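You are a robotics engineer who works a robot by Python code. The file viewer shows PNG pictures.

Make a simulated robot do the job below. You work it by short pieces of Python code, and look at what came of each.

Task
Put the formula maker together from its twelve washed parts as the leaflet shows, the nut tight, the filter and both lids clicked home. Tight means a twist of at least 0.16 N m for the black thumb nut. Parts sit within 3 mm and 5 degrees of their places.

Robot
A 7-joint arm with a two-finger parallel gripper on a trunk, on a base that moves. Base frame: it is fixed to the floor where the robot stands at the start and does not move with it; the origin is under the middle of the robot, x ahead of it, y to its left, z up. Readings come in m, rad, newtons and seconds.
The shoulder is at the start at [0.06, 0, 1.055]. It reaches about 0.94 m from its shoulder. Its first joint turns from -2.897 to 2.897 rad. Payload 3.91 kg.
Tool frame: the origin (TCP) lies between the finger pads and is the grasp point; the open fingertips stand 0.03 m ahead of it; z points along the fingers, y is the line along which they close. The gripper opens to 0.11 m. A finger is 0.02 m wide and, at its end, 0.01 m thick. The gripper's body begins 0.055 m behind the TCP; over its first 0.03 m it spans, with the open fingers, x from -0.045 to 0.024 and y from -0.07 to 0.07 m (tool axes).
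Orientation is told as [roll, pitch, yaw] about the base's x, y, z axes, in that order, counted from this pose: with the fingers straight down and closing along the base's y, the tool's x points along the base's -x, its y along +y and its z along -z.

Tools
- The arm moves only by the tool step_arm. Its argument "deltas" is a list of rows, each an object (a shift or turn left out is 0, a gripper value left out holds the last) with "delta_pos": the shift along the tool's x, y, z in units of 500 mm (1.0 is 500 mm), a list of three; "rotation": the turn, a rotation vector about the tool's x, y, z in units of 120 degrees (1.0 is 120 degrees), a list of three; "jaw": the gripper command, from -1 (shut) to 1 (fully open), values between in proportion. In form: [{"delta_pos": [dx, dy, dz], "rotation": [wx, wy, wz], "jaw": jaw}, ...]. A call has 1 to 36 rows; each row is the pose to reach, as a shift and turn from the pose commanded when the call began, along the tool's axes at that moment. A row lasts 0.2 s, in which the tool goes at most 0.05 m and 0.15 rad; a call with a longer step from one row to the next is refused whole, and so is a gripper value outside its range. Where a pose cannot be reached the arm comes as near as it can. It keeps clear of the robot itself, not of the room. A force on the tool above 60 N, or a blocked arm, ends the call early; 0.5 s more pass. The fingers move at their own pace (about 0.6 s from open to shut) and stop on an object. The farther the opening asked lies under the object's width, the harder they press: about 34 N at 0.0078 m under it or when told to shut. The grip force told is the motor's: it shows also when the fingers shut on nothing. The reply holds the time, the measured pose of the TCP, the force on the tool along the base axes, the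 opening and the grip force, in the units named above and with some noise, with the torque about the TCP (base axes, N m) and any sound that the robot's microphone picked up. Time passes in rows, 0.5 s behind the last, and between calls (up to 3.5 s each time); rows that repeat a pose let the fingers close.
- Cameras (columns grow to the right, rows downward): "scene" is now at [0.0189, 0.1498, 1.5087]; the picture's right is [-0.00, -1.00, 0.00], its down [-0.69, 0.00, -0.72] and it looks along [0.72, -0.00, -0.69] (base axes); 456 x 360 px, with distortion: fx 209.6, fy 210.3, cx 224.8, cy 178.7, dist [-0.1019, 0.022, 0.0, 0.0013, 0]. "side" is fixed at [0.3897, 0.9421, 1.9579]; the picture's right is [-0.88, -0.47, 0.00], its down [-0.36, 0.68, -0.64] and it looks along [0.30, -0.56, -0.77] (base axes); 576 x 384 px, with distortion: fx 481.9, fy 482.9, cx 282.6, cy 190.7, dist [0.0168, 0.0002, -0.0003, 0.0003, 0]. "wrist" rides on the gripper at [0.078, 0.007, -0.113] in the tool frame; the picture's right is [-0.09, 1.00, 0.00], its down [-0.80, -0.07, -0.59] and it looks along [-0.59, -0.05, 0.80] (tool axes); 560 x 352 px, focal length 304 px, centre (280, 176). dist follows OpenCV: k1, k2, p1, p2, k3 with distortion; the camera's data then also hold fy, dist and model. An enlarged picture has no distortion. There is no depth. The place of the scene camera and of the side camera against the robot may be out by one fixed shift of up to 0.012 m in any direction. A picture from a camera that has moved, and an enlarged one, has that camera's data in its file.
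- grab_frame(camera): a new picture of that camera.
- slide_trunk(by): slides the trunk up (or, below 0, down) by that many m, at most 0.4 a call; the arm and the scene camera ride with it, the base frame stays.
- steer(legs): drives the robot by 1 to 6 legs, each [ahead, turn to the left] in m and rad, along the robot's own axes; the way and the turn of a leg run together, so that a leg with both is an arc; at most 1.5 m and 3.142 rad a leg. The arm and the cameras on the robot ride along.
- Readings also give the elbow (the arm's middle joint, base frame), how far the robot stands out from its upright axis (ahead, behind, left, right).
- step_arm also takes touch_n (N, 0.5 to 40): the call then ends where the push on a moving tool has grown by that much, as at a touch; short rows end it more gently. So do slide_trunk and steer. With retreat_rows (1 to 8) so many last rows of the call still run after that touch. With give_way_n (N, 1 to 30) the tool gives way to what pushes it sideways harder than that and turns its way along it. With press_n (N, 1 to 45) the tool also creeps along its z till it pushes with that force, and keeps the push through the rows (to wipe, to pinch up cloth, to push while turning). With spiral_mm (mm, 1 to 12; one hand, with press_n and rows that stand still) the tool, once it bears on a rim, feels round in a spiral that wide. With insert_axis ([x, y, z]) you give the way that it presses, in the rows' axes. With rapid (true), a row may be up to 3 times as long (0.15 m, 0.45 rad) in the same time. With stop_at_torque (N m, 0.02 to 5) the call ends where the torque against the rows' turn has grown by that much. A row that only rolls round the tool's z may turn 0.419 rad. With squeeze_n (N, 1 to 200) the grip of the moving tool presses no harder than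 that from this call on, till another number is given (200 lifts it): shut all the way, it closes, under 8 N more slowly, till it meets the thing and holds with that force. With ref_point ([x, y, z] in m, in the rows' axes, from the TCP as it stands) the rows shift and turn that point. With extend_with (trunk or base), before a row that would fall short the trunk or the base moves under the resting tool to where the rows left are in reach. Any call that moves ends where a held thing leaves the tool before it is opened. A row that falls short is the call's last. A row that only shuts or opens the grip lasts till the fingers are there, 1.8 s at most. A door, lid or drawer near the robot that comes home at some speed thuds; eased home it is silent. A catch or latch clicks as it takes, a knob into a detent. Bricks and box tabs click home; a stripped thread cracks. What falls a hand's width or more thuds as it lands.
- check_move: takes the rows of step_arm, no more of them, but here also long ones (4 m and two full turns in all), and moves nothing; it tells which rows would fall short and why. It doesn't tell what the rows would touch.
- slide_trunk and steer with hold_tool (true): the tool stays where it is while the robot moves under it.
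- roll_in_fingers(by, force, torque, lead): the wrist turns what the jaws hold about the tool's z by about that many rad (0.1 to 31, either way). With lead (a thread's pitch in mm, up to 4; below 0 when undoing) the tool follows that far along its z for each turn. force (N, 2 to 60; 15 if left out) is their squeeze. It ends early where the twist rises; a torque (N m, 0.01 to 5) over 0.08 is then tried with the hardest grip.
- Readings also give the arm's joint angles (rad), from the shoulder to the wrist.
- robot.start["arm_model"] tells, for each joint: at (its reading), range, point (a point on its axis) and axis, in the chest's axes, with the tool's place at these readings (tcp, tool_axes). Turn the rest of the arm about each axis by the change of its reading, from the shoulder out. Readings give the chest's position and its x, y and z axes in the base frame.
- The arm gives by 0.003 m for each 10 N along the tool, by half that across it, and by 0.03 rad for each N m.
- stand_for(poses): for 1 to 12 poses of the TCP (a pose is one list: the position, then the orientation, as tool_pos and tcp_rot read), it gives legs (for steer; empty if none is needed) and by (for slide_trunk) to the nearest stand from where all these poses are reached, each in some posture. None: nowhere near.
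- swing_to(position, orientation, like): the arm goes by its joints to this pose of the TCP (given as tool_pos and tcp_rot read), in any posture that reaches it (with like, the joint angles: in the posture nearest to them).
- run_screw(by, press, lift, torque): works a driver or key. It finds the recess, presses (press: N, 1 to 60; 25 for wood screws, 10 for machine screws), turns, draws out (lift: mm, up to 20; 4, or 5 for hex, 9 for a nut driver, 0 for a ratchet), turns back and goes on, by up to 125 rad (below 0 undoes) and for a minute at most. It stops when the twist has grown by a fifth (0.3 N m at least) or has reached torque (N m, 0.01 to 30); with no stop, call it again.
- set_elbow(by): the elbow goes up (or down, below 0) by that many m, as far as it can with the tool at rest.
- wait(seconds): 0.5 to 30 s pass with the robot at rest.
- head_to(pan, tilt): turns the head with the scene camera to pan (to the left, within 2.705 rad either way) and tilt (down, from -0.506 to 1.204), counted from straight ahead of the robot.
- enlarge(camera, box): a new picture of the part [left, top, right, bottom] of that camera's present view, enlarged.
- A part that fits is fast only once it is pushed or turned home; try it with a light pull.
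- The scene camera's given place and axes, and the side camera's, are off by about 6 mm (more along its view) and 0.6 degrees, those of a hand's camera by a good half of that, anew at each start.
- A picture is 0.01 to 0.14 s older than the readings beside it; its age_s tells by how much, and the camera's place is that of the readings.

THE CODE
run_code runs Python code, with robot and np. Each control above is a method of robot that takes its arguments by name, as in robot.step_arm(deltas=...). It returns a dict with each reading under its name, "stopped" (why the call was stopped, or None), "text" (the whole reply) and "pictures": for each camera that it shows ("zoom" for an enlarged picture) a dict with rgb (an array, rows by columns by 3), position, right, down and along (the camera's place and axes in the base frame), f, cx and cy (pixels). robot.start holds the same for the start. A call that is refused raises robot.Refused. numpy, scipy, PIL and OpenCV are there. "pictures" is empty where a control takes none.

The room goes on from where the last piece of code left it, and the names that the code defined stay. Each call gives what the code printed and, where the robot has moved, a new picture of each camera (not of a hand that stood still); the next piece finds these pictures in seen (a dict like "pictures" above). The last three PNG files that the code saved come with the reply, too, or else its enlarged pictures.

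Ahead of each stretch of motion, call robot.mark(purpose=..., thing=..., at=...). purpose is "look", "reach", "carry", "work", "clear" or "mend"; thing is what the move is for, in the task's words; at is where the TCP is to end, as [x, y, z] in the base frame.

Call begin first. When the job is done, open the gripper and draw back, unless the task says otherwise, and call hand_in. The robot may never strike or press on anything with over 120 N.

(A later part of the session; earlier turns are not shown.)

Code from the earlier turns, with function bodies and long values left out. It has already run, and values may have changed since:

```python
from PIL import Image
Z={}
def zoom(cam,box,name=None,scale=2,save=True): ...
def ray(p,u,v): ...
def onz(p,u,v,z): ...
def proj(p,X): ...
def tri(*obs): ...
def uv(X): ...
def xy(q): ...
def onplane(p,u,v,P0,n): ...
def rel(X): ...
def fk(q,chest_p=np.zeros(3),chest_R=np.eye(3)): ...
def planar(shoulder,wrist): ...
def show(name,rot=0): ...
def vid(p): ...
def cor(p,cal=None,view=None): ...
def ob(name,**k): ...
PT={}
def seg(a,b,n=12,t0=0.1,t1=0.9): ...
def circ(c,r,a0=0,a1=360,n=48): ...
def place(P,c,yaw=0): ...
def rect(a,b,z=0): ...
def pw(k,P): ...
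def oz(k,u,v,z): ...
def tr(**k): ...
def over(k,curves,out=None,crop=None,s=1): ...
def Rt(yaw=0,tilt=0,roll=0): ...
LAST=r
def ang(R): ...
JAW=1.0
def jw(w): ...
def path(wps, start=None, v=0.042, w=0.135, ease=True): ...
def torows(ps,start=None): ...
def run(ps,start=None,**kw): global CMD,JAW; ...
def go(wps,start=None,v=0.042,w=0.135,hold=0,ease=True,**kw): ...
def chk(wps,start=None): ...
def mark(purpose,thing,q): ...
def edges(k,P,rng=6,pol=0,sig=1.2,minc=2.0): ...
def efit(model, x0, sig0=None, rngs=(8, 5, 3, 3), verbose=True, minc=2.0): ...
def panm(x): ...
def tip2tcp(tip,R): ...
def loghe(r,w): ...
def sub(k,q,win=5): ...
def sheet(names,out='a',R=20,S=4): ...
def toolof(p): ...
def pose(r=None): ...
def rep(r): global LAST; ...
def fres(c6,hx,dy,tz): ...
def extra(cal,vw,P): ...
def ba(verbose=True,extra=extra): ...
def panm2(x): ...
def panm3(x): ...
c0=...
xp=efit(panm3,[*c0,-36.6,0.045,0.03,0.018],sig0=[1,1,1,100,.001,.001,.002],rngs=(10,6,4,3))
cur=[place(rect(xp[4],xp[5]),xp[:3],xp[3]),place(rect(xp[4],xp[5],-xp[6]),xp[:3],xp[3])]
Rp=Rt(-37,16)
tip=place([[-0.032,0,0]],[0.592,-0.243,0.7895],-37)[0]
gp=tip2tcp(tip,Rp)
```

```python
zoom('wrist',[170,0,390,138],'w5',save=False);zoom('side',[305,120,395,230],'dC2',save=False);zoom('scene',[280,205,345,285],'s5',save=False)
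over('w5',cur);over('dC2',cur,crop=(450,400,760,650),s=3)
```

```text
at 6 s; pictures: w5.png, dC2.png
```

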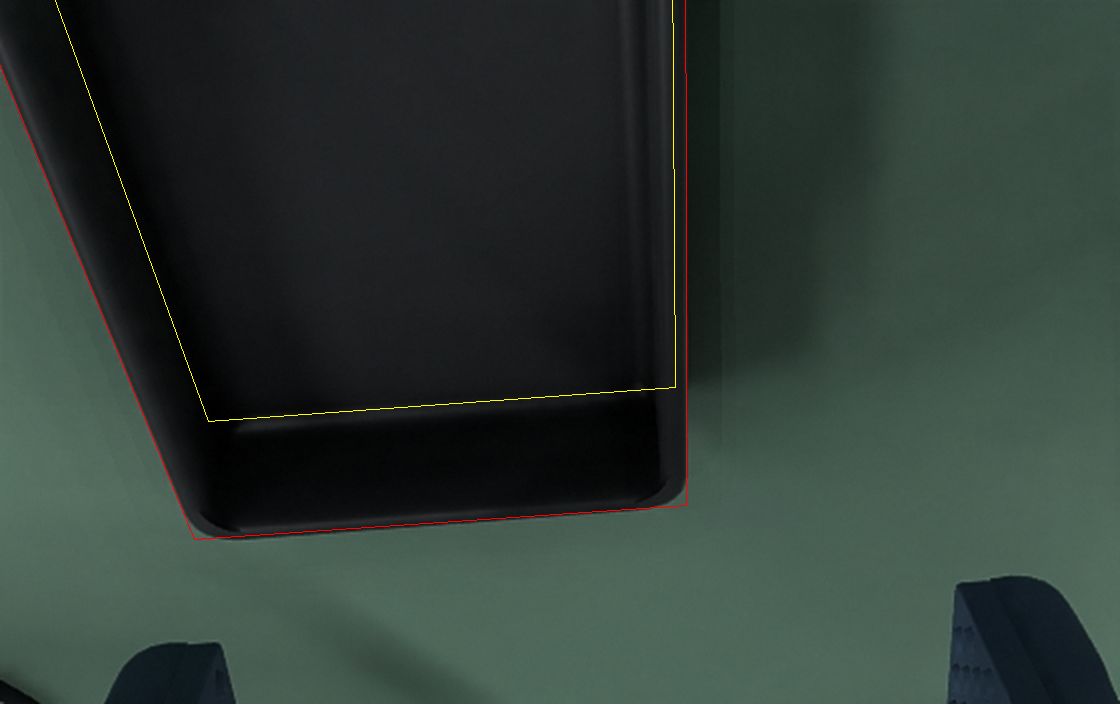

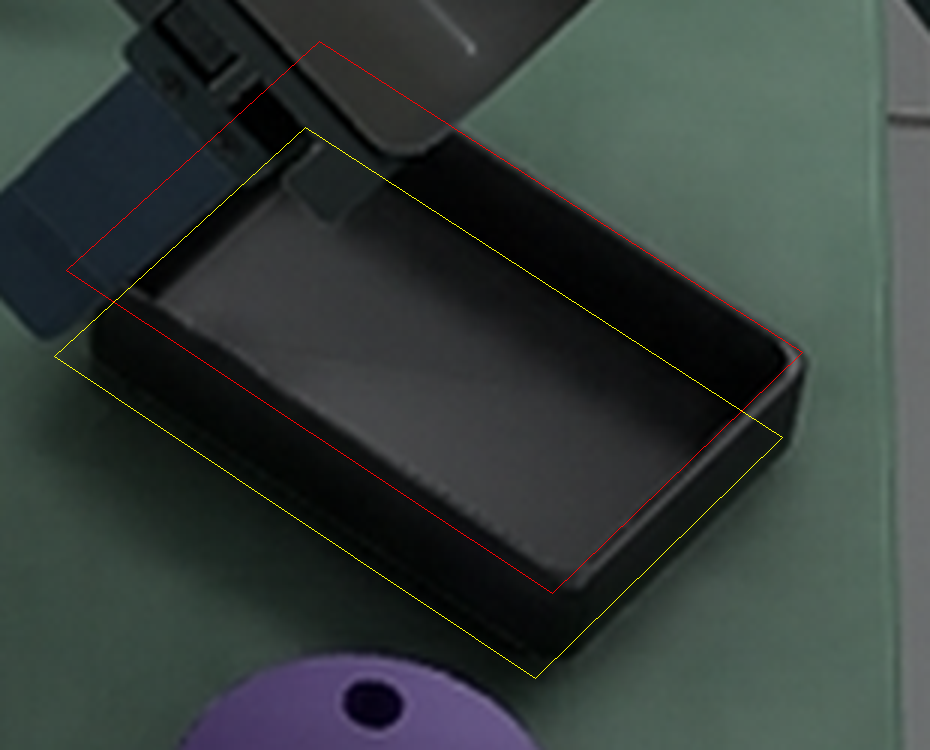

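```python
def shoulder(r=None):
    r=LAST if r is None else r
    return uv(np.array(r['chest position'])+0.06*np.array(r['chest axes'][0]))
def wdist(ps): 
    s=shoulder();return np.round([np.linalg.norm(p-0.205*R[:,2]-s) for p,R,j in ps],3)
r=rep(robot.slide_trunk(by=0.11))
d_=np.array([np.cos(np.radians(-37)),np.sin(np.radians(-37)),0])
pre=gp+0.016*d_+[0,0,0.022]
wps=[(gp+0.045*d_+[0,0,0.075],Rt(-37,17),0.070),(pre,Rp,0.069)]
print(wdist(path(wps)),wdist([(gp,Rp,0)]));chk(wps+[(gp,Rp)])
if wdist(path(wps)).min()>0.2825: r=go(wps)
```

```text
t 7.7 uv [ 0.6194 -0.2422  0.9673] (read [ 0.619  -0.2413  0.9689] ) yaw/tilt/roll [-36.36  24.55  -0.36] F [-0.6 -0.4 -0.3] T [-0.01 -0.02 -0.01] open 0.0737 0.1
  q [0.663, 0.433, 0.152, 2.559, 0.38, -0.295, -0.291] elb [ 0.4602 -0.163   1.4929] trunk [-0.61, 0.0]  
[0.289 0.298 0.299 0.296 0.293] [0.29]
6 every row is in reach
rows 5
t 9.3 uv [ 0.5737 -0.2278  0.8439] (read [ 0.5743 -0.2278  0.8437] ) yaw/tilt/roll [-37.16  16.5    0.39] F [-0.3  0.   0.3] T [ 0.05 -0.02  0.  ] open 0.069 0.0
  q [0.764, 0.853, 0.18, 2.536, 0.239, -0.541, -0.241] elb [ 0.534  -0.2611  1.3867] trunk [-0.61, 0.0]  
  > joints allow a turn about the tool's z of: [4.887, -4.887]
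at 9 s; pictures: scene, wrist, side
```

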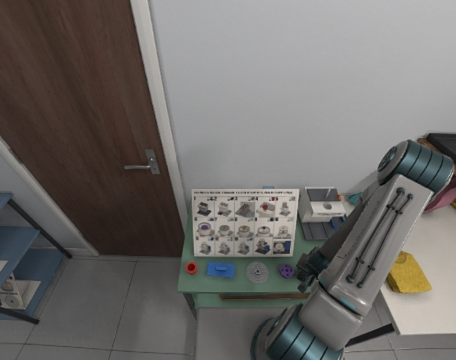

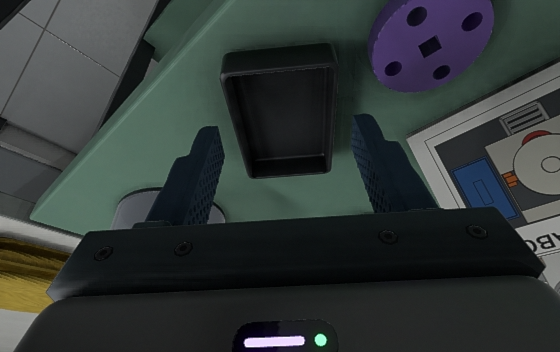

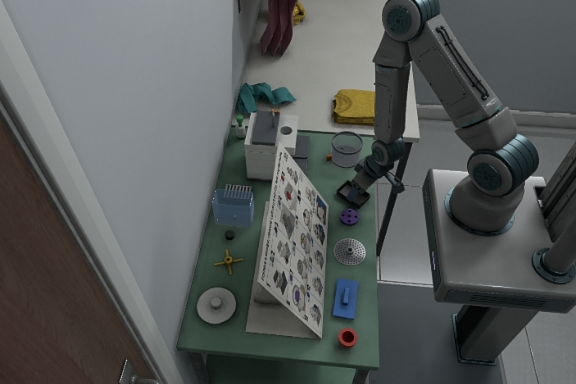

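```python
zoom('wrist',[170,30,410,185],'w8');zoom('wrist',[350,0,510,100],'w9');zoom('wrist',[395,75,560,235],'w10')
```

```text
at 9 s; pictures: w8.png, w9.png, w10.png
```

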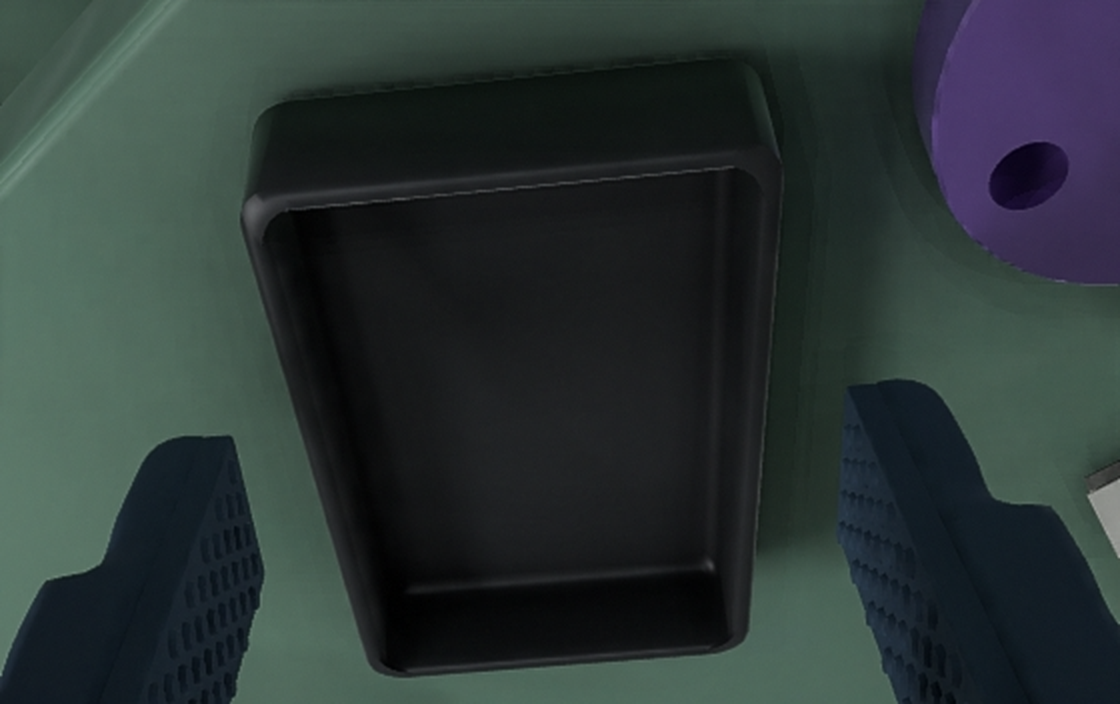

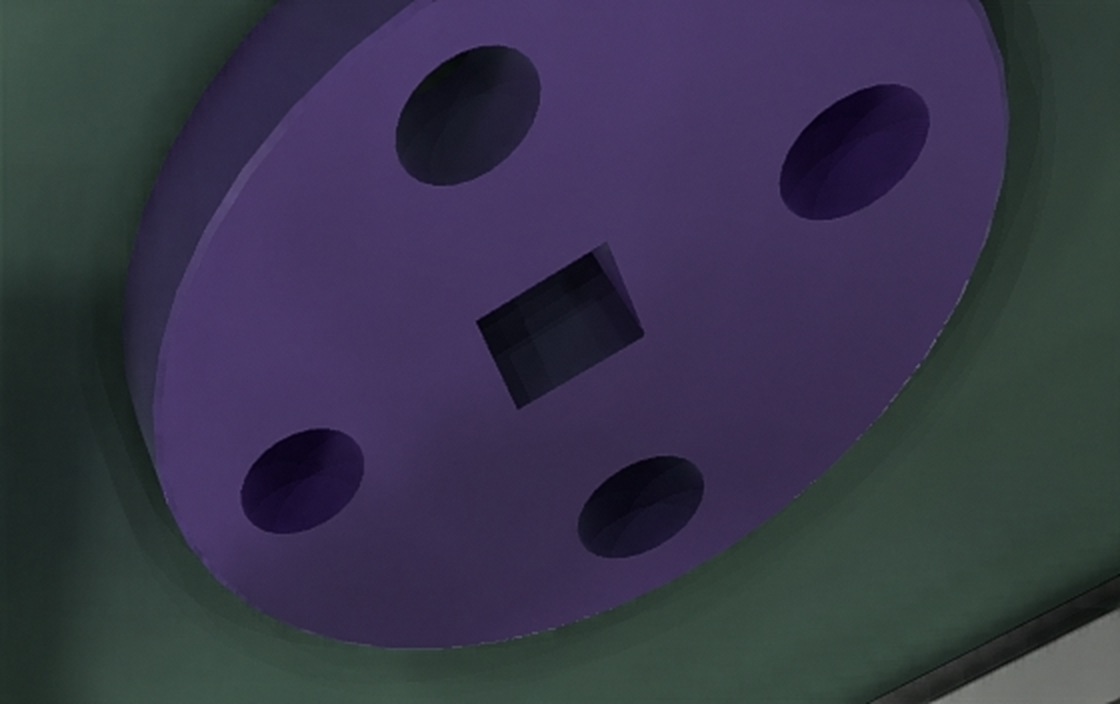

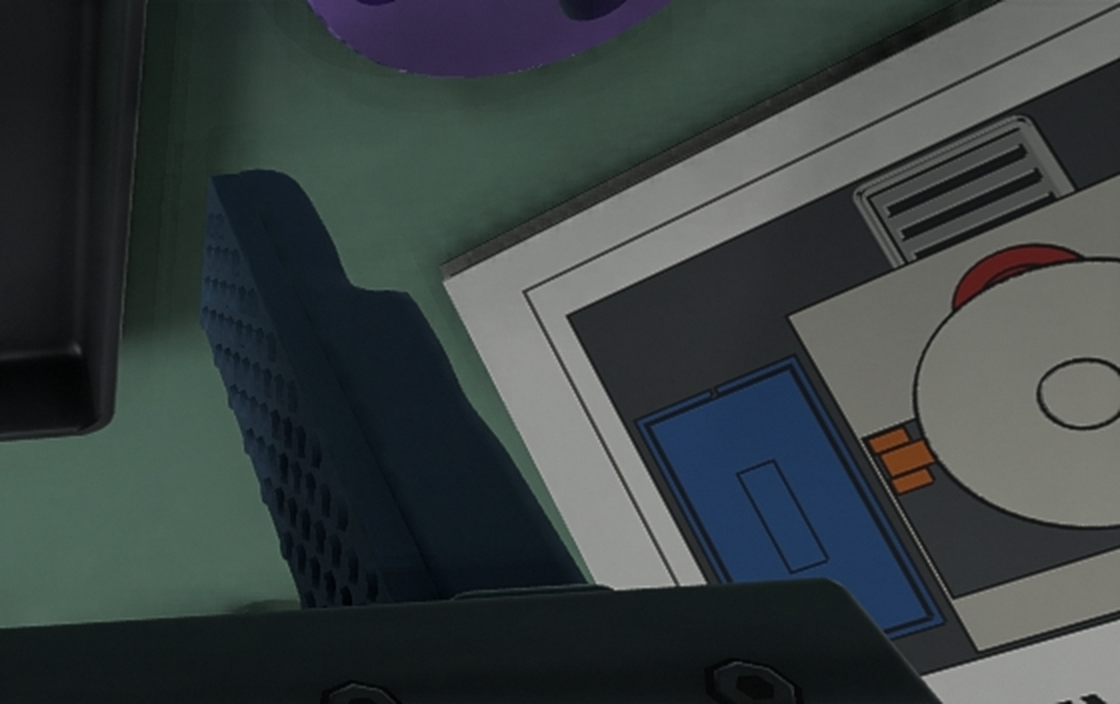

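```python
ob('wh1',w9=(641,507));ob('wh2',w9=(302,481));ob('wh3',w9=(854,152));ob('wh4',w9=(468,115));ob('wheelc',w9=(561,327))
ob('lfBR',w10=(443,281));ob('faFR',w10=(566,316))
ob('fa3',w10=(789,315),w6=(862,220));ob('fa4',w10=(524,292),w6=(612,208));ob('fa5',w10=(979,653),w6=(1006,540))
names,sg=ba()
for n,s_ in zip(names,sg):
    if n[:2] in('wh','lf','hF','ti','ho'): print(n,uv(PT[n]),s_)
def panm4(x):
    c=[x[0],x[1],x[2]];t=place(rect(x[4],x[5]),c,x[3]);b=place(rect(x[4],x[5],-x[6]),c,x[3])
    S=lambda A,i,*a:seg(A[i],A[i+1],*a)
    return [('w5',S(t,3,12,0.2,0.8)),('w5',S(t,0,12,0.08,0.55)),('w5',S(t,2,12,0.45,0.92)),('w8',S(t,0)),('w8',S(t,2)),('w8',S(t,3,12,.2,.8)),('w8',S(b,1,12,.2,.8)),('dC2',S(t,2,12,0.1,0.7)),('s5',S(b,1))]
xp=efit(panm4,[0.592,-0.243,0.797,-37,0.045,0.03,0.018],rngs=(16,10,6,4,3))
cur=[place(rect(xp[4],xp[5]),xp[:3],xp[3]),place(rect(xp[4],xp[5],-xp[6]),xp[:3],xp[3])]
over('w8',cur)
print('rail L front', tr(w6=(264.5,648),w4=(620,363)),tr(w6=(265,629),w4=(626,356)))
print([uv(onz(cor('w9'),*q,PT['wheelc'][2])) for q in [(476,321),(606,242),(645,335),(518,410)]])
```

```text
scene [ 0.0055 -0.0058 -0.0116 -0.002  -0.0032 -0.0045]
side [-0.0043  0.0029  0.0142  0.0029  0.0043  0.0009]
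wrist [-0.0024 -0.0022  0.0001 -0.0075 -0.002  -0.0045]
wrist sigma [0.0002 0.0003 0.0004 0.001  0.001  0.0012] fing [ 0.12  0.04  0.1  -0.45 -0.15  0.25 -0.03 -0.56 -0.06  0.15 -0.21  0.78 -0.07 -0.17  0.28  0.09]
large [('seatFL', 's4', array([-0.4, -3.9]))]
wheelc [ 0.6022 -0.1562  0.7896] [0.0007 0.0003 0.001 ]
wh1 [ 0.6217 -0.1571  0.7892] [0.0007 0.0003 0.0008]
wh2 [ 0.6017 -0.1753  0.7892] [0.0008 0.0003 0.001 ]
wh3 [ 0.6035 -0.1371  0.789 ] [0.0006 0.0004 0.0009]
wh4 [ 0.5833 -0.1552  0.7894] [0.0007 0.0003 0.001 ]
lfBR [ 0.6658 -0.1942  0.7831] [0.0007 0.0003 0.0007]
lfBL [0.6681 0.2263 0.782 ] [0.0012 0.001  0.0018]
lfTR [ 0.816  -0.1936  1.0434] [0.0014 0.0008 0.0012]
lfTL [0.8205 0.226  1.04  ] [0.0016 0.0014 0.0021]
hFLT [ 0.7793 -0.2719  0.9421] [0.0011 0.0007 0.0013]
hFLB [ 0.7789 -0.2718  0.9135] [0.0011 0.0007 0.0013]
hFRT [ 0.7781 -0.4106  0.9442] [0.0012 0.001  0.0012]
hole [ 0.8102 -0.3419  0.9426] [0.0011 0.0007 0.001 ]
tip [ 0.8488 -0.3425  1.0104] [0.0015 0.001  0.0012]
fit [  0.598   -0.2474   0.7963 -37.0467   0.0382   0.0302   0.0418] n 115 med 0.33 [('w5', 12, 0.1), ('w5', 12, -0.3), ('w5', 12, -0.5), ('w8', 12, 0.1), ('w8', 12, 0.4), ('w8', 12, -0.1), ('w8', 12, 0.2), ('dC2', 12, 1.3), ('s5', 12, -0.0)]
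rail L front (array([ 0.7431, -0.3041,  0.7982]), [0.0007, 0.0007]) (array([ 0.7427, -0.3038,  0.7931]), [0.0001, 0.0001])
[array([ 0.5976, -0.1605,  0.7896]), array([ 0.5981, -0.1516,  0.7896]), array([ 0.6069, -0.152 ,  0.7896]), array([ 0.6066, -0.1609,  0.7896])]
at 9 s; pictures: w8.png
```

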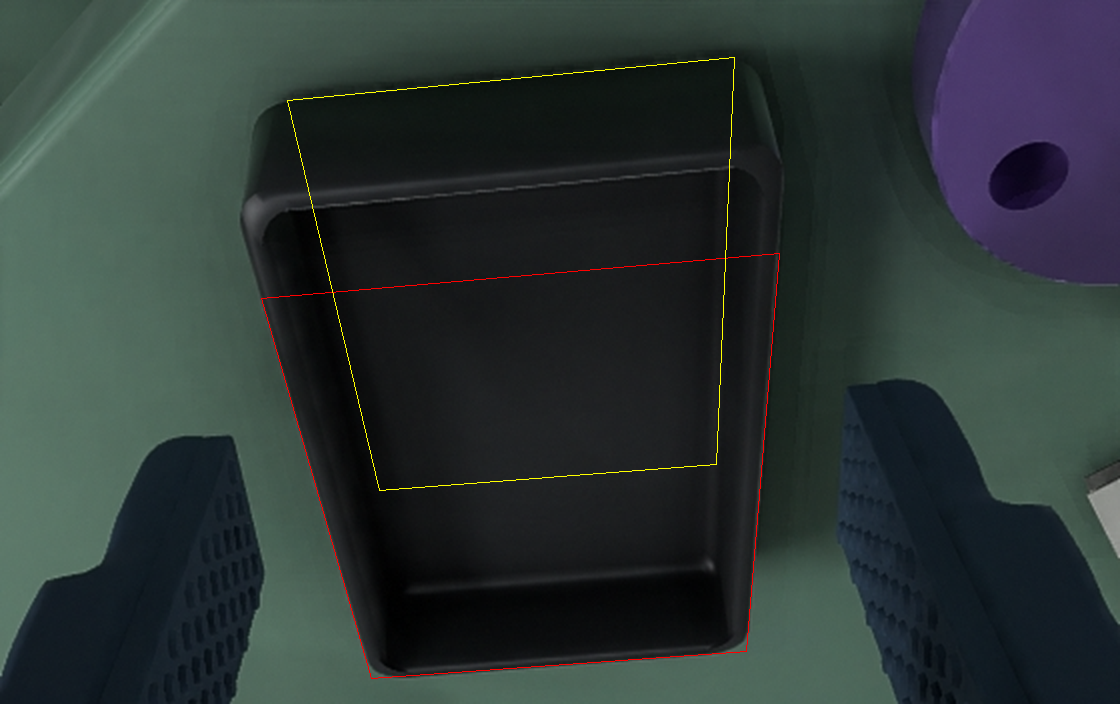

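```python
PANC=np.array([0.5926,-0.2433,0.797]);Rp=Rt(-37.05,16.5)
tip=place([[-0.032,0,0]],[PANC[0],PANC[1],0.7885],-37.05)[0]
gp=tip2tcp(tip,Rp);print(gp,wdist([(gp,Rp,0)]))
mark('reach','drip pan',gp)
ps=path([(gp+0.003*d_+[0,0,0.011],Rp,0.068),(gp,Rp)],v=0.015)
ps+=[ps[-1],(gp,Rp,-1.0)]
r=run(ps,squeeze_n=20)
zoom('wrist',[150,60,420,230],'w11')
```

```text
[ 0.5603 -0.2189  0.8173] [0.289]
t 11.3 uv [ 0.5611 -0.2187  0.8165] (read [ 0.5603 -0.2177  0.8156] ) yaw/tilt/roll [-37.01  16.     0.13] F [-0.6  0.6  0.4] T [-0.   -0.01  0.01] open 0.0594 19.9
  q [0.764, 0.962, 0.171, 2.534, 0.216, -0.641, -0.23] elb [ 0.5486 -0.2751  1.3509] trunk [-0.61, 0.0]  
  > mean force: [0.04, -0.21, -0.12]
  > joints allow a turn about the tool's z of: [4.887, -4.887]
at 11 s; pictures: scene, wrist, side, w11.png
```

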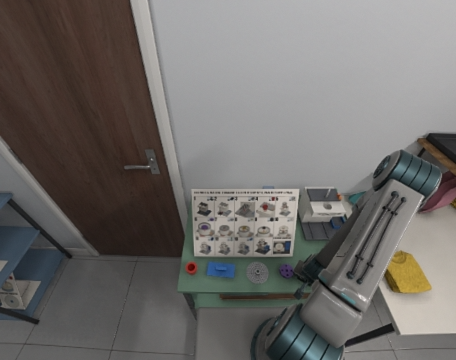

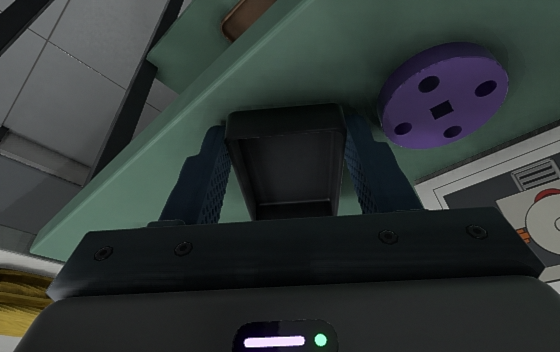

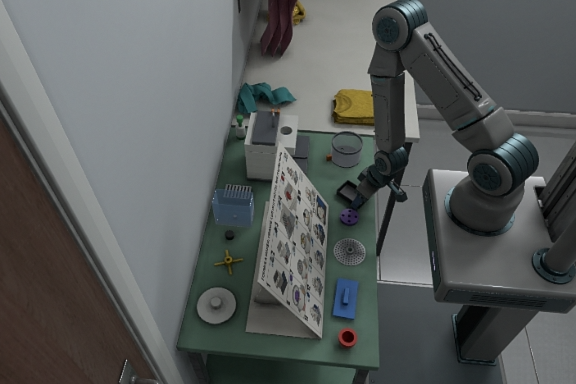

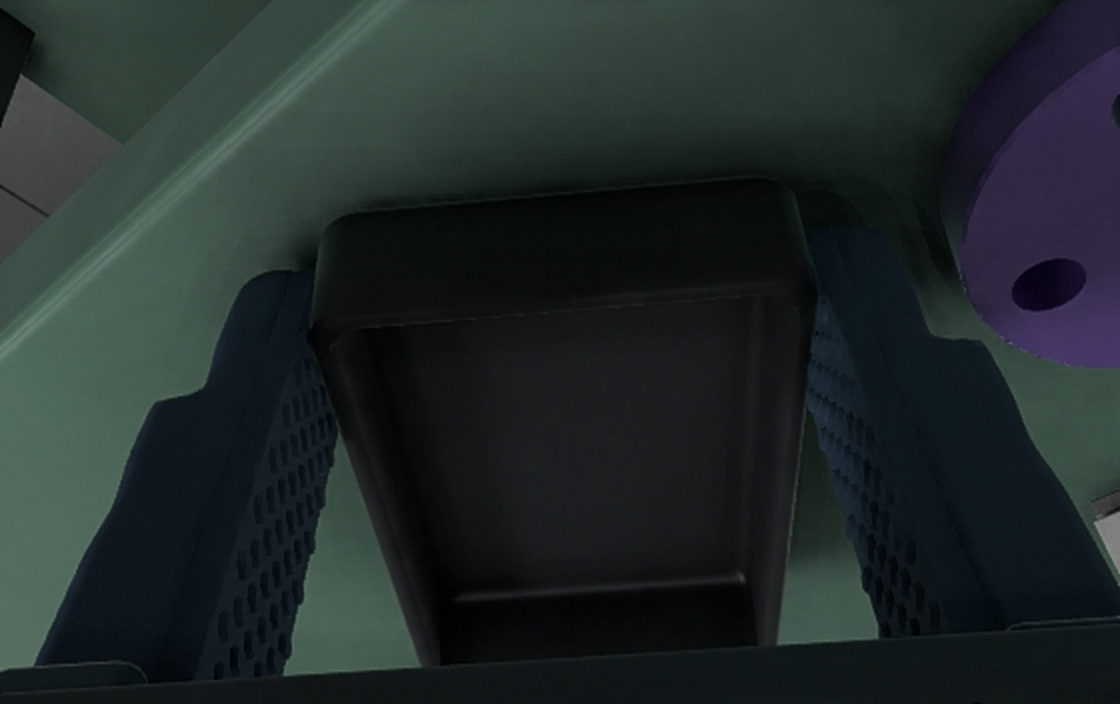

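```python
e=np.array([0.690,-0.3425,0.842])
wps=[([0.583,-0.236,0.848],Rt(-34,16)),([0.650,-0.298,0.858],Rt(-13,16)),(e,Rt(-0.4,16))]
print(wdist(path(wps)));chk(wps)
mark('carry','drip pan',[0.745,-0.3425,0.829])
r=go(wps,v=0.035)
zoom('wrist',[100,60,480,250],'w12');zoom('side',[270,110,370,200],'d1');zoom('scene',[295,180,370,255],'s6')
```

```text
[0.293 0.317 0.346 0.377 0.414 0.442 0.457]
7 every row is in reach
rows 8
t 13.5 uv [ 0.6895 -0.3431  0.8405] (read [ 0.6886 -0.3425  0.8419] ) yaw/tilt/roll [-0.8  16.16 -0.14] F [-0.7  0.3  0.5] T [-0.   -0.01  0.04] open 0.0594 19.6
  q [0.948, 0.925, 0.257, 2.009, -0.209, 0.023, -0.588] elb [ 0.5037 -0.3061  1.3635] trunk [-0.61, 0.0]  
  > joints allow a turn about the tool's z of: [5.236, -3.491]
at 13 s; pictures: scene, wrist, side, w12.png, d1.png, s6.png
```

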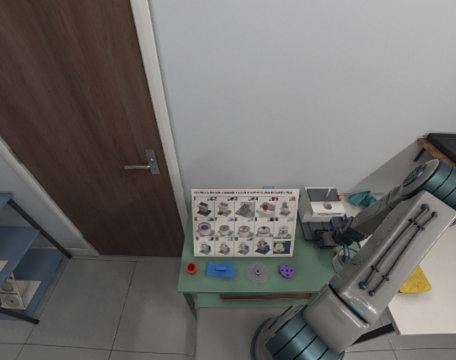

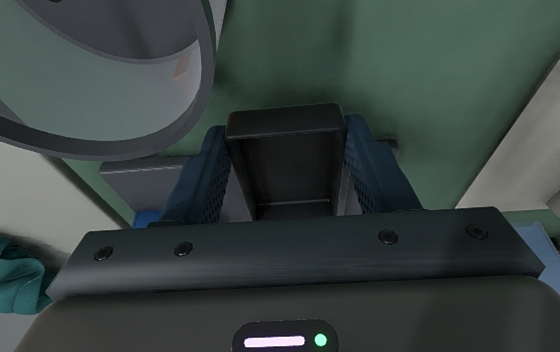

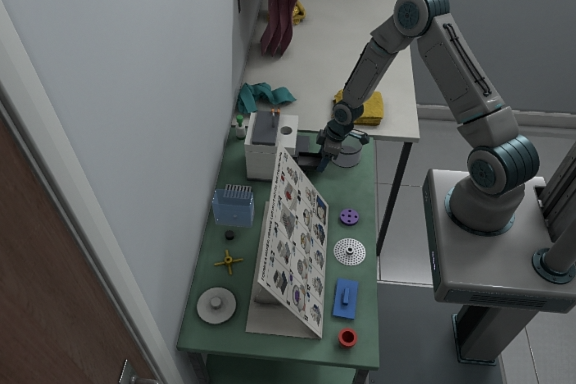

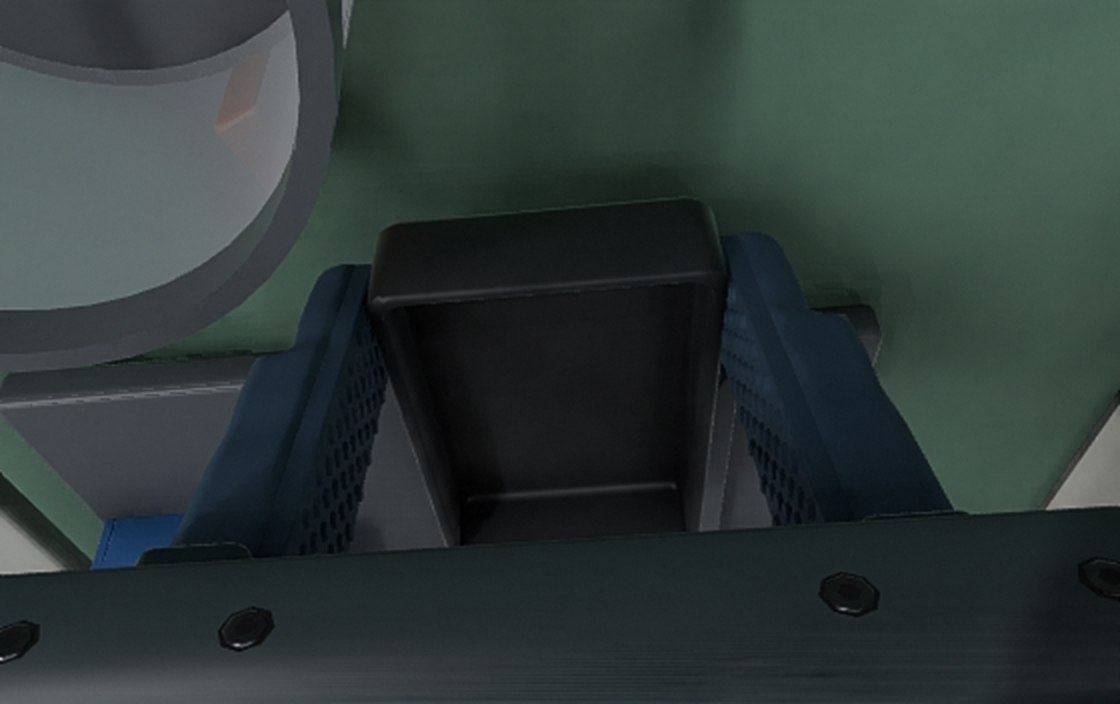

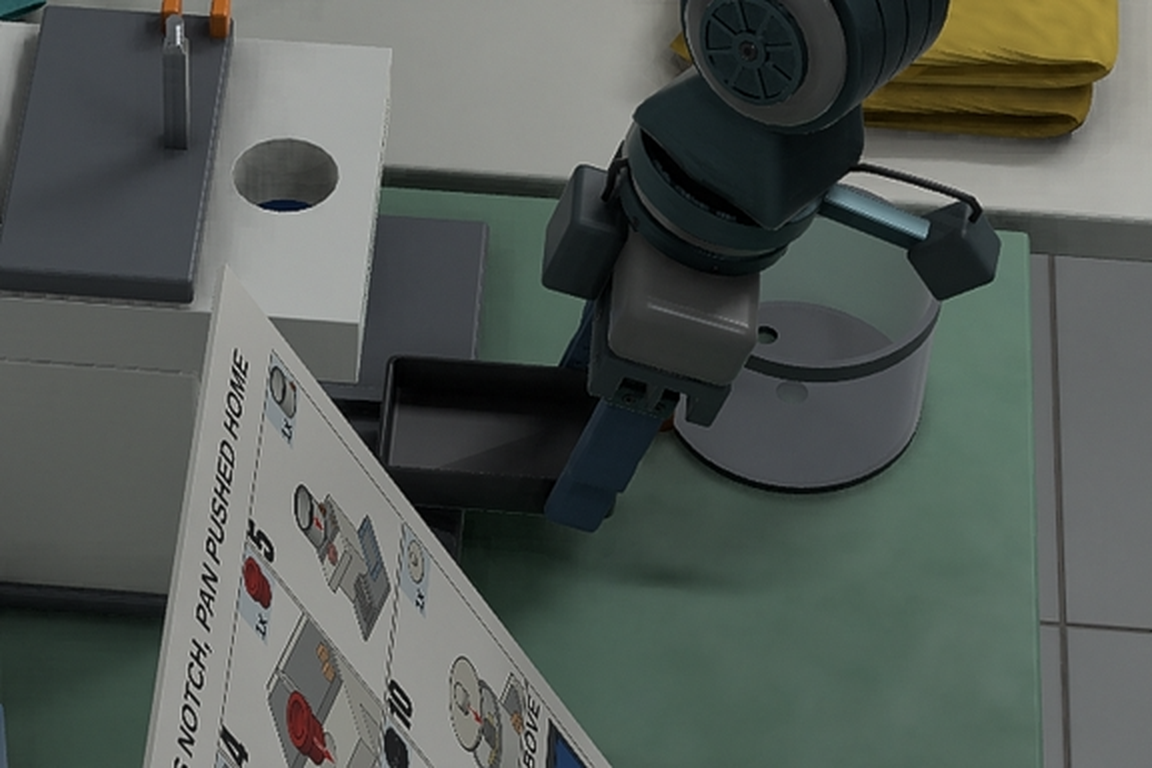

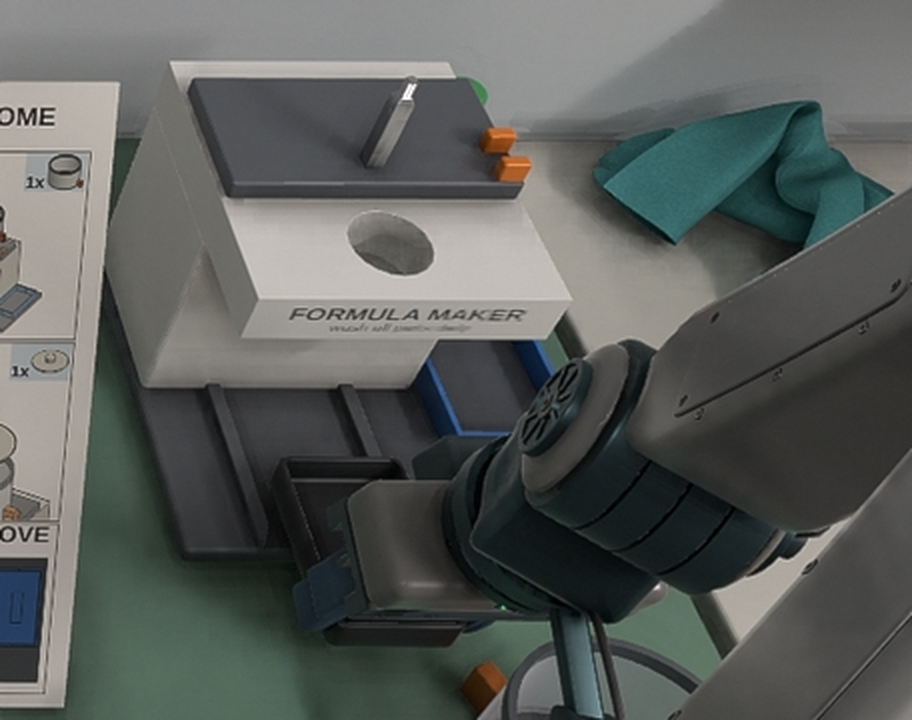

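```python
ob('hFLT',s6=(258,299),d1=(359,321));ob('hFLB',s6=(242,337),d1=(357,382));ob('hFRT',s6=(572,299),d1=(391,48));ob('hBLT',s6=(170,62));ob('hBRT',s6=(450,62))
ob('hole',s6=(391,243),d1=(286,175));ob('tip',s6=(412,79));ob('lfTR',s6=(120,82));ob('lfBR',s6=(64,709));ob('colFL',s6=(143,387))
names,sg=ba()
def mach(x):
    # x: u0,v0,yaw, ztop, zrail, half gap, rail w, head front, head half w, head back
    F=lambda P:place(P,[x[0],x[1],0],x[2])
    g=x[5];o=g+x[6];zr=x[4];zt=x[3]
    L=lambda a,b,*k:F(seg(a,b,*k))
    out=[]
    for k in ['w4']:
        out+=[(k,L([-0.092,g,zr],[-0.025,g,zr])),(k,L([-0.092,o,zr],[-0.025,o,zr])),(k,L([-0.092,-g,zr],[-0.03,-g,zr]))]
    out+=[('w7',L([-0.092,o,zr],[-0.025,o,zr])),('w7',L([-0.092,-o,zr],[-0.075,-o,zr],6)),('w12',L([-0.08,o,zr],[-0.04,o,zr]))]
    for k in ['s4','s6']:
        out+=[(k,L([-0.092,o,zr],[-0.025,o,zr])),(k,L([-0.05,-g,zr],[-0.025,-g,zr],6))]
    f,h,b=x[7:10]
    out+=[('w3',L([f,h,zt],[f,-h,zt])),('w3',L([f,h,zt],[-0.02,h,zt])),('s6',L([f,h,zt],[f,-h,zt])),('s6',L([f,-h,zt],[-0.02,-h,zt])),('s6',L([b,h,zt],[b,-h,zt])),('dA',L([f,h,zt],[f,-h,zt])),('dA',L([b,h,zt],[b,-h,zt])),('dA',L([b,h,zt],[0,h,zt])),('s4',L([f,h,zt],[b,h,zt]))]
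    return out
xm=efit(mach,[0.8488,-0.3425,-0.4,0.9425,0.798,0.0316,0.006,-0.07,0.07,0.078],sig0=[.0001,1,100,1,1,1,1,1,1,1],rngs=(5,4,3,3),minc=1.0)
for k in ['w4','w12','w7']: over(k,[m[1] for m in mach(xm)])
```

```text
scene [ 0.0062 -0.0051 -0.0116 -0.0016 -0.0039 -0.0046]
side [-0.0041  0.0033  0.0141  0.0031  0.0041  0.0011]
wrist [-0.0024 -0.0022  0.     -0.0075 -0.002  -0.0046]
wrist sigma [0.0002 0.0003 0.0004 0.001  0.001  0.0012] fing [ 0.12  0.04  0.1  -0.45 -0.15  0.25 -0.03 -0.56 -0.06  0.15 -0.21  0.78 -0.06 -0.17  0.28  0.09]
large [('seatFL', 's4', array([-0.2, -3.8]))]
fit [ 0.8488 -0.3416 -0.256   0.9431  0.7992  0.0309  0.0069 -0.0706  0.0699  0.0778] n 212 med 0.25 [('w4', 12, 0.1), ('w4', 12, 0.2), ('w4', 12, 0.4), ('w7', 12, -0.3), ('w7', 6, -1.4), ('w12', 12, -0.3), ('s4', 12, -0.3), ('s4', 6, -0.6), ('s6', 12, 0.2), ('s6', 6, 0.0), ('w3', 12, -0.0), ('w3', 12, 0.0), ('s6', 12, 0.1), ('s6', 12, -0.0), ('s6', 12, -0.2), ('dA', 5, -0.2), ('dA', 12, 0.3), ('dA', 12, 0.5), ('s4', 11, 0.0)]
at 13 s; pictures: w4.png, w12.png, w7.png
```

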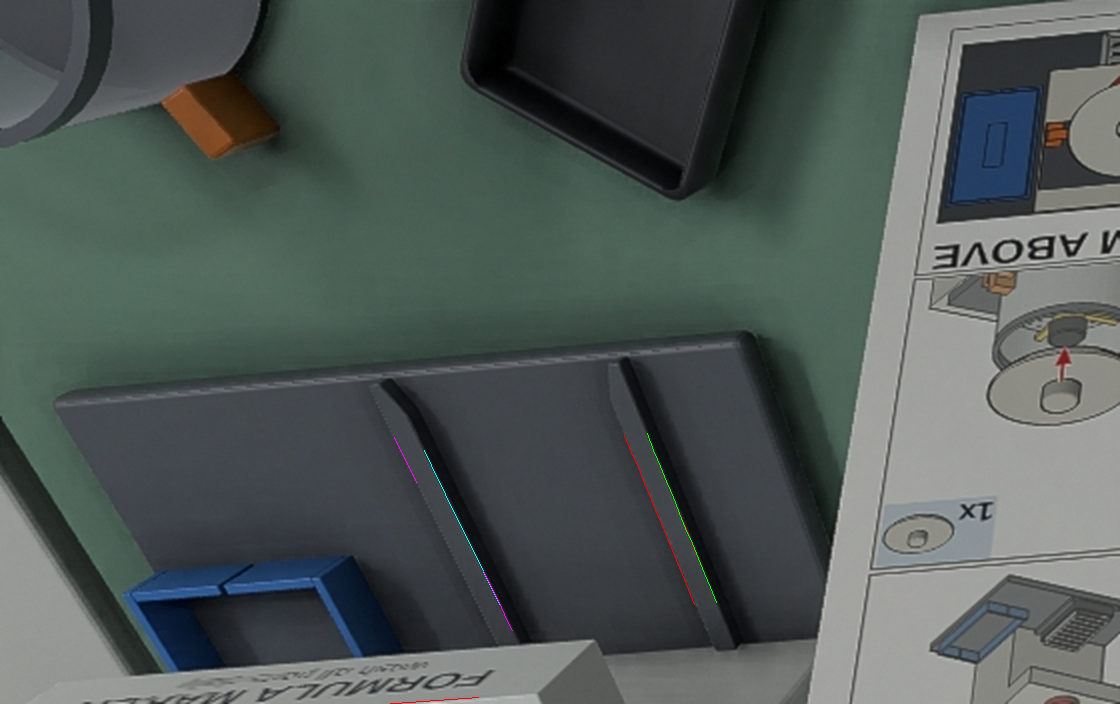

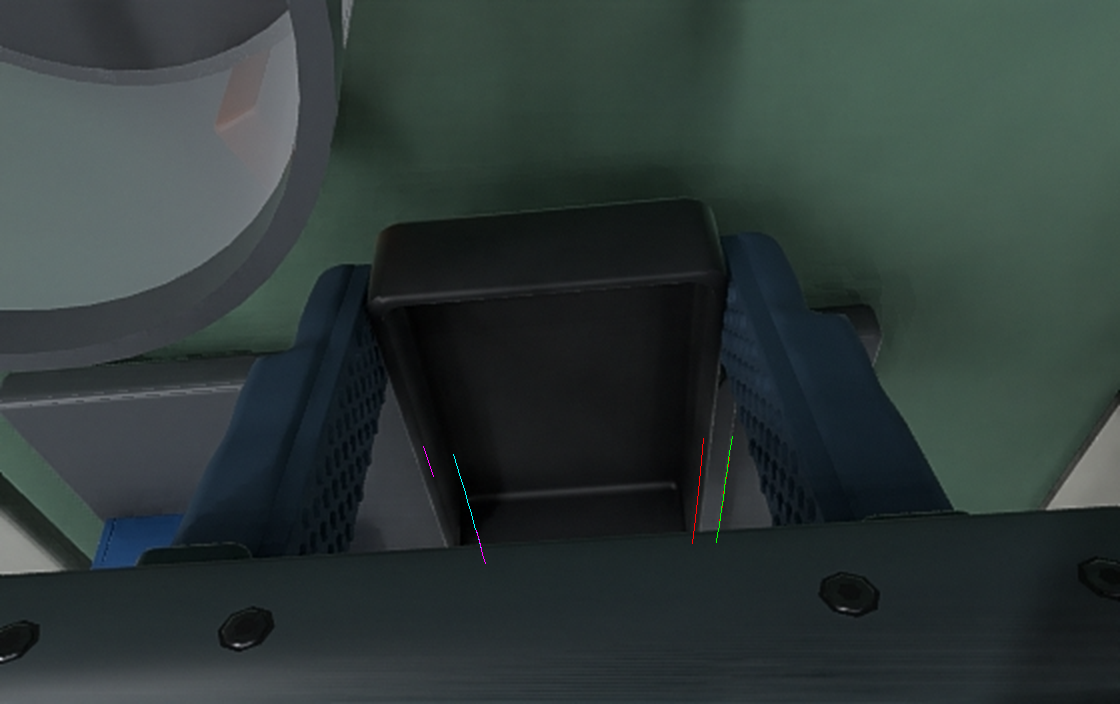

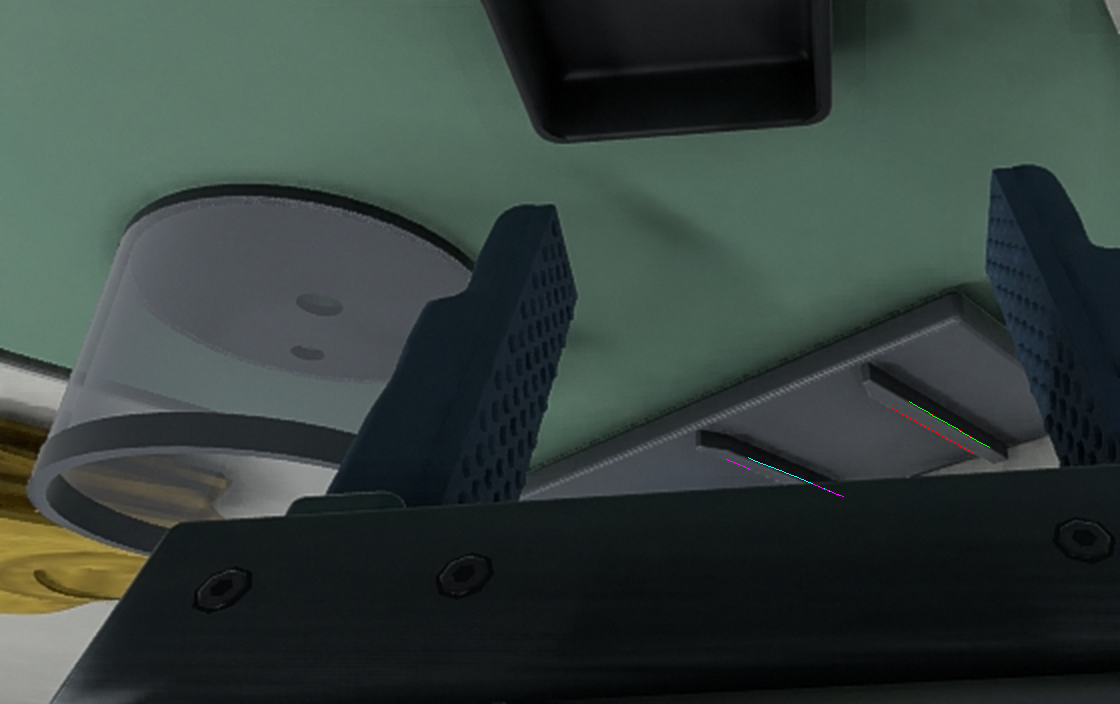

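```python
def line(p0,p1,R,step,j=None):
    p0=np.asarray(p0,float);p1=np.asarray(p1,float);n=max(1,int(np.ceil(np.linalg.norm(p1-p0)/step-1e-9)))
    return [(p0+(p1-p0)*(i+1)/n,R,JAW if j is None else j) for i in range(n)]
Rq=Rt(-0.26,16.0)
p0,_=pose()
ps=line(p0,[0.693,-0.3410,0.8355],Rq,0.005)+line([0.693,-0.3410,0.8355],[0.698,-0.3410,0.8316],Rq,0.0035)+line([0.698,-0.3410,0.8316],[0.740,-0.3412,0.8314],Rq,0.005)+line([0.740,-0.3412,0.8314],[0.750,-0.3412,0.8314],Rq,0.001)
mark('work','drip pan',[0.745,-0.3412,0.8314])
r=run(ps,touch_n=3)
zoom('wrist',[100,60,480,250],'w13');zoom('side',[270,110,370,200],'d1');zoom('scene',[295,180,370,255],'s7')
```

```text
t 14.8 uv [ 0.6942 -0.3408  0.8361] (read [ 0.6944 -0.3401  0.8363] ) yaw/tilt/roll [ 0.02 15.63 -0.1 ] F [-0.9  0.  -1.5] T [0.   0.03 0.  ] open 0.0594 19.9
  q [0.927, 0.937, 0.248, 1.995, -0.209, 0.031, -0.588] elb [ 0.5119 -0.3045  1.3617] trunk [-0.61, 0.0] STOP: stopped in row 4: the force on the tool changed by as much as was asked; the commanded pose now lies on the row's line, as far along as the tool got
  > joints allow a turn about the tool's z of: [5.061, -3.491]
  > stopped in row 4: the force on the tool changed by as much as was asked; the commanded pose now lies on the row's line, as far along as the tool got
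at 15 s; pictures: scene, wrist, side, w13.png, d1.png, s7.png
```

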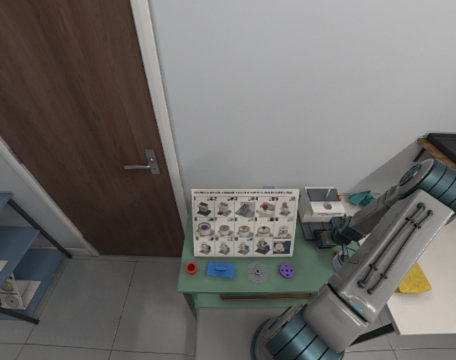

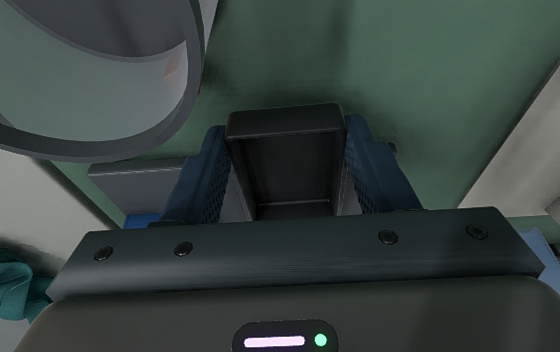

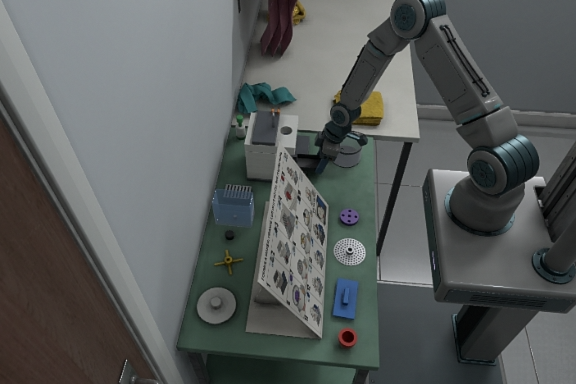

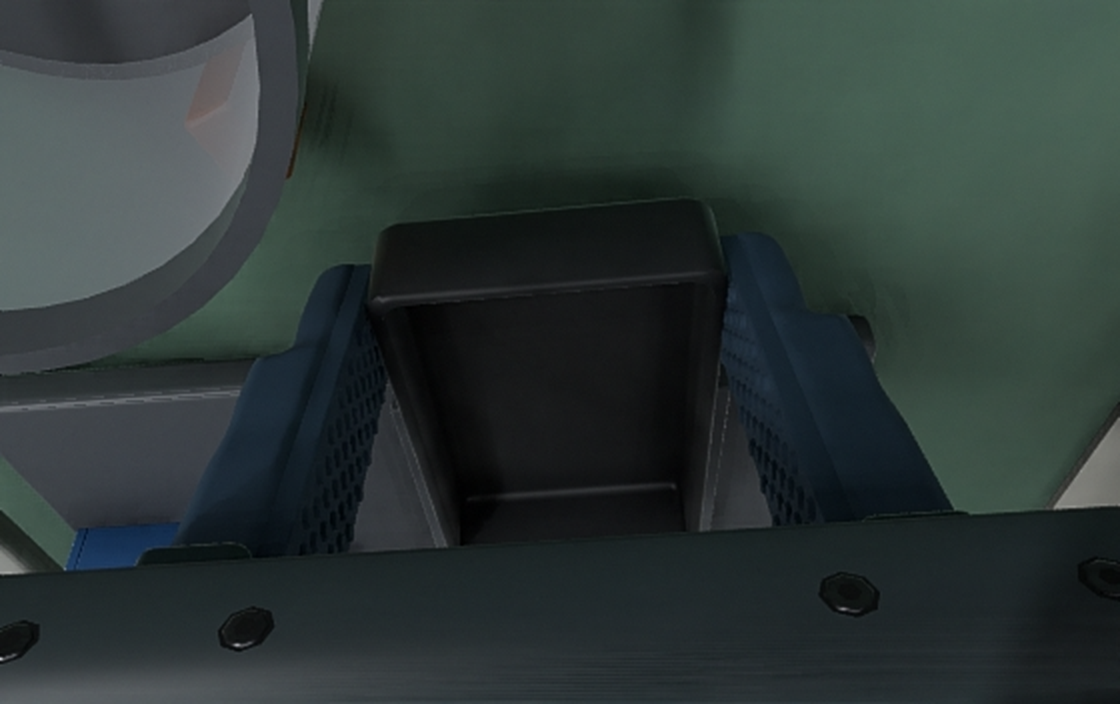

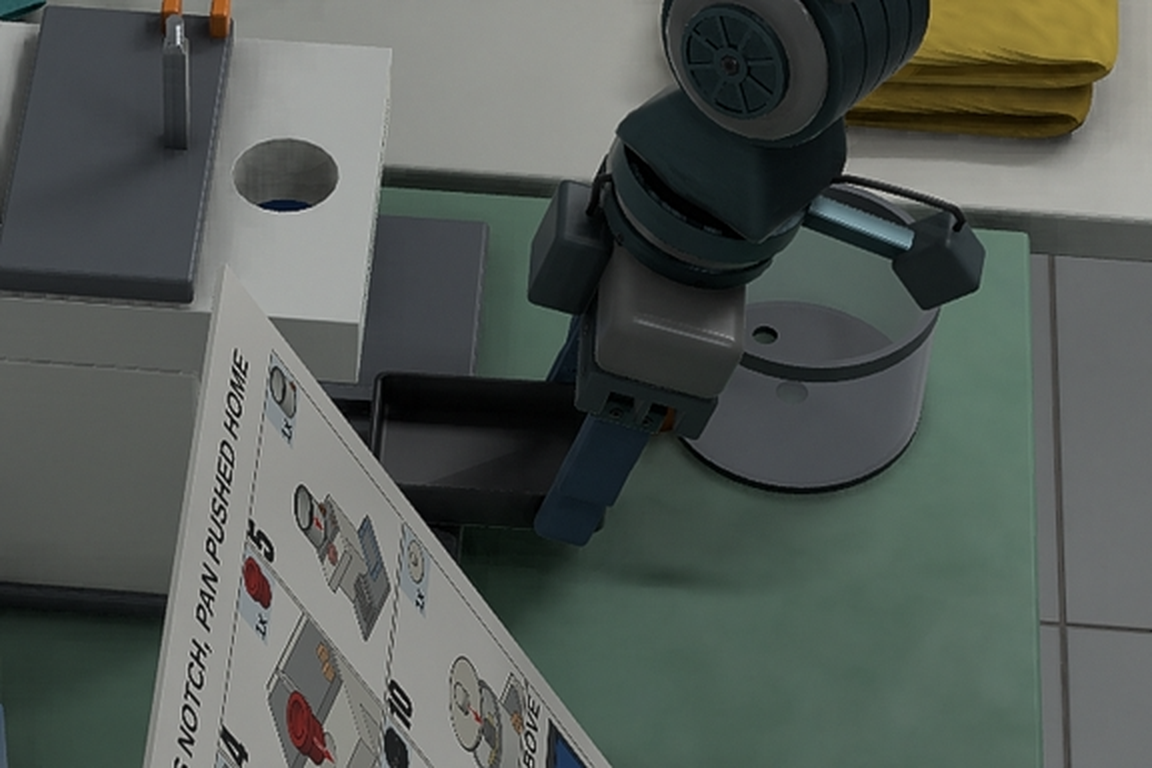

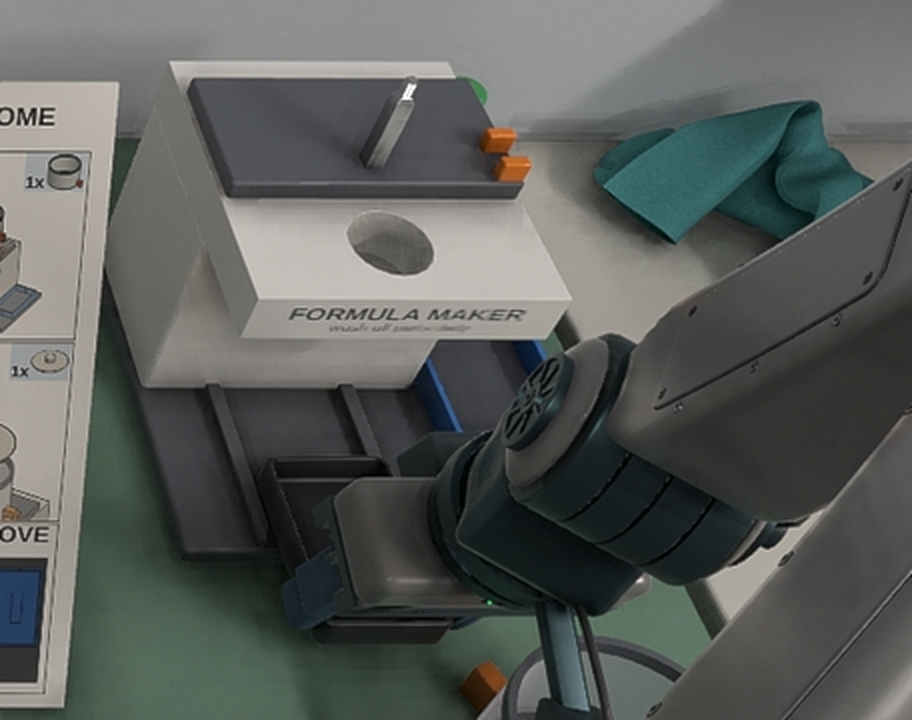

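```python
zoom('wrist',[205,140,385,230],'w14')
pt,Rt_=toolof('w14');print(pt,ang(Rt_))
def panm5(x):
    t=place(rect(0.045,x[4]),[x[0],x[1],x[2]],x[3])
    S=lambda A,i,*a:seg(A[i],A[i+1],*a)
    return [('w14',S(t,0,16,0.25,0.75)),('w14',S(t,2,16,0.25,0.8))]
x5=efit(panm5,[pt[0]+0.04,pt[1],0.8165,0,0.0302],sig0=[1e-4,1,1,100,1e-5],rngs=(14,8,4),minc=1)
F=lambda P:place(P,[xm[0],xm[1],0],xm[2])
cur=[place(rect(0.045,x5[4]),x5[:3],x5[3])]+[F(seg([-0.095,y,xm[4]],[-0.02,y,xm[4]],2,0,1)) for y in (0.031,0.0378,-0.031,-0.0378)]
over('w14',cur)
im=Z['w14']['rgb'];Image.fromarray(np.clip(255*(im/140.)**0.7,0,255).astype(np.uint8)).save('a.png')
```

```text
[ 0.6942 -0.3408  0.8361] [ 0.0188 15.6323 -0.0992]
fit [ 0.7342 -0.3408  0.8159  0.4736  0.0302] n 33 med 0.27 [('w14', 12, -0.2), ('w14', 16, 0.1)]
at 15 s; pictures: w14.png, a.png
```

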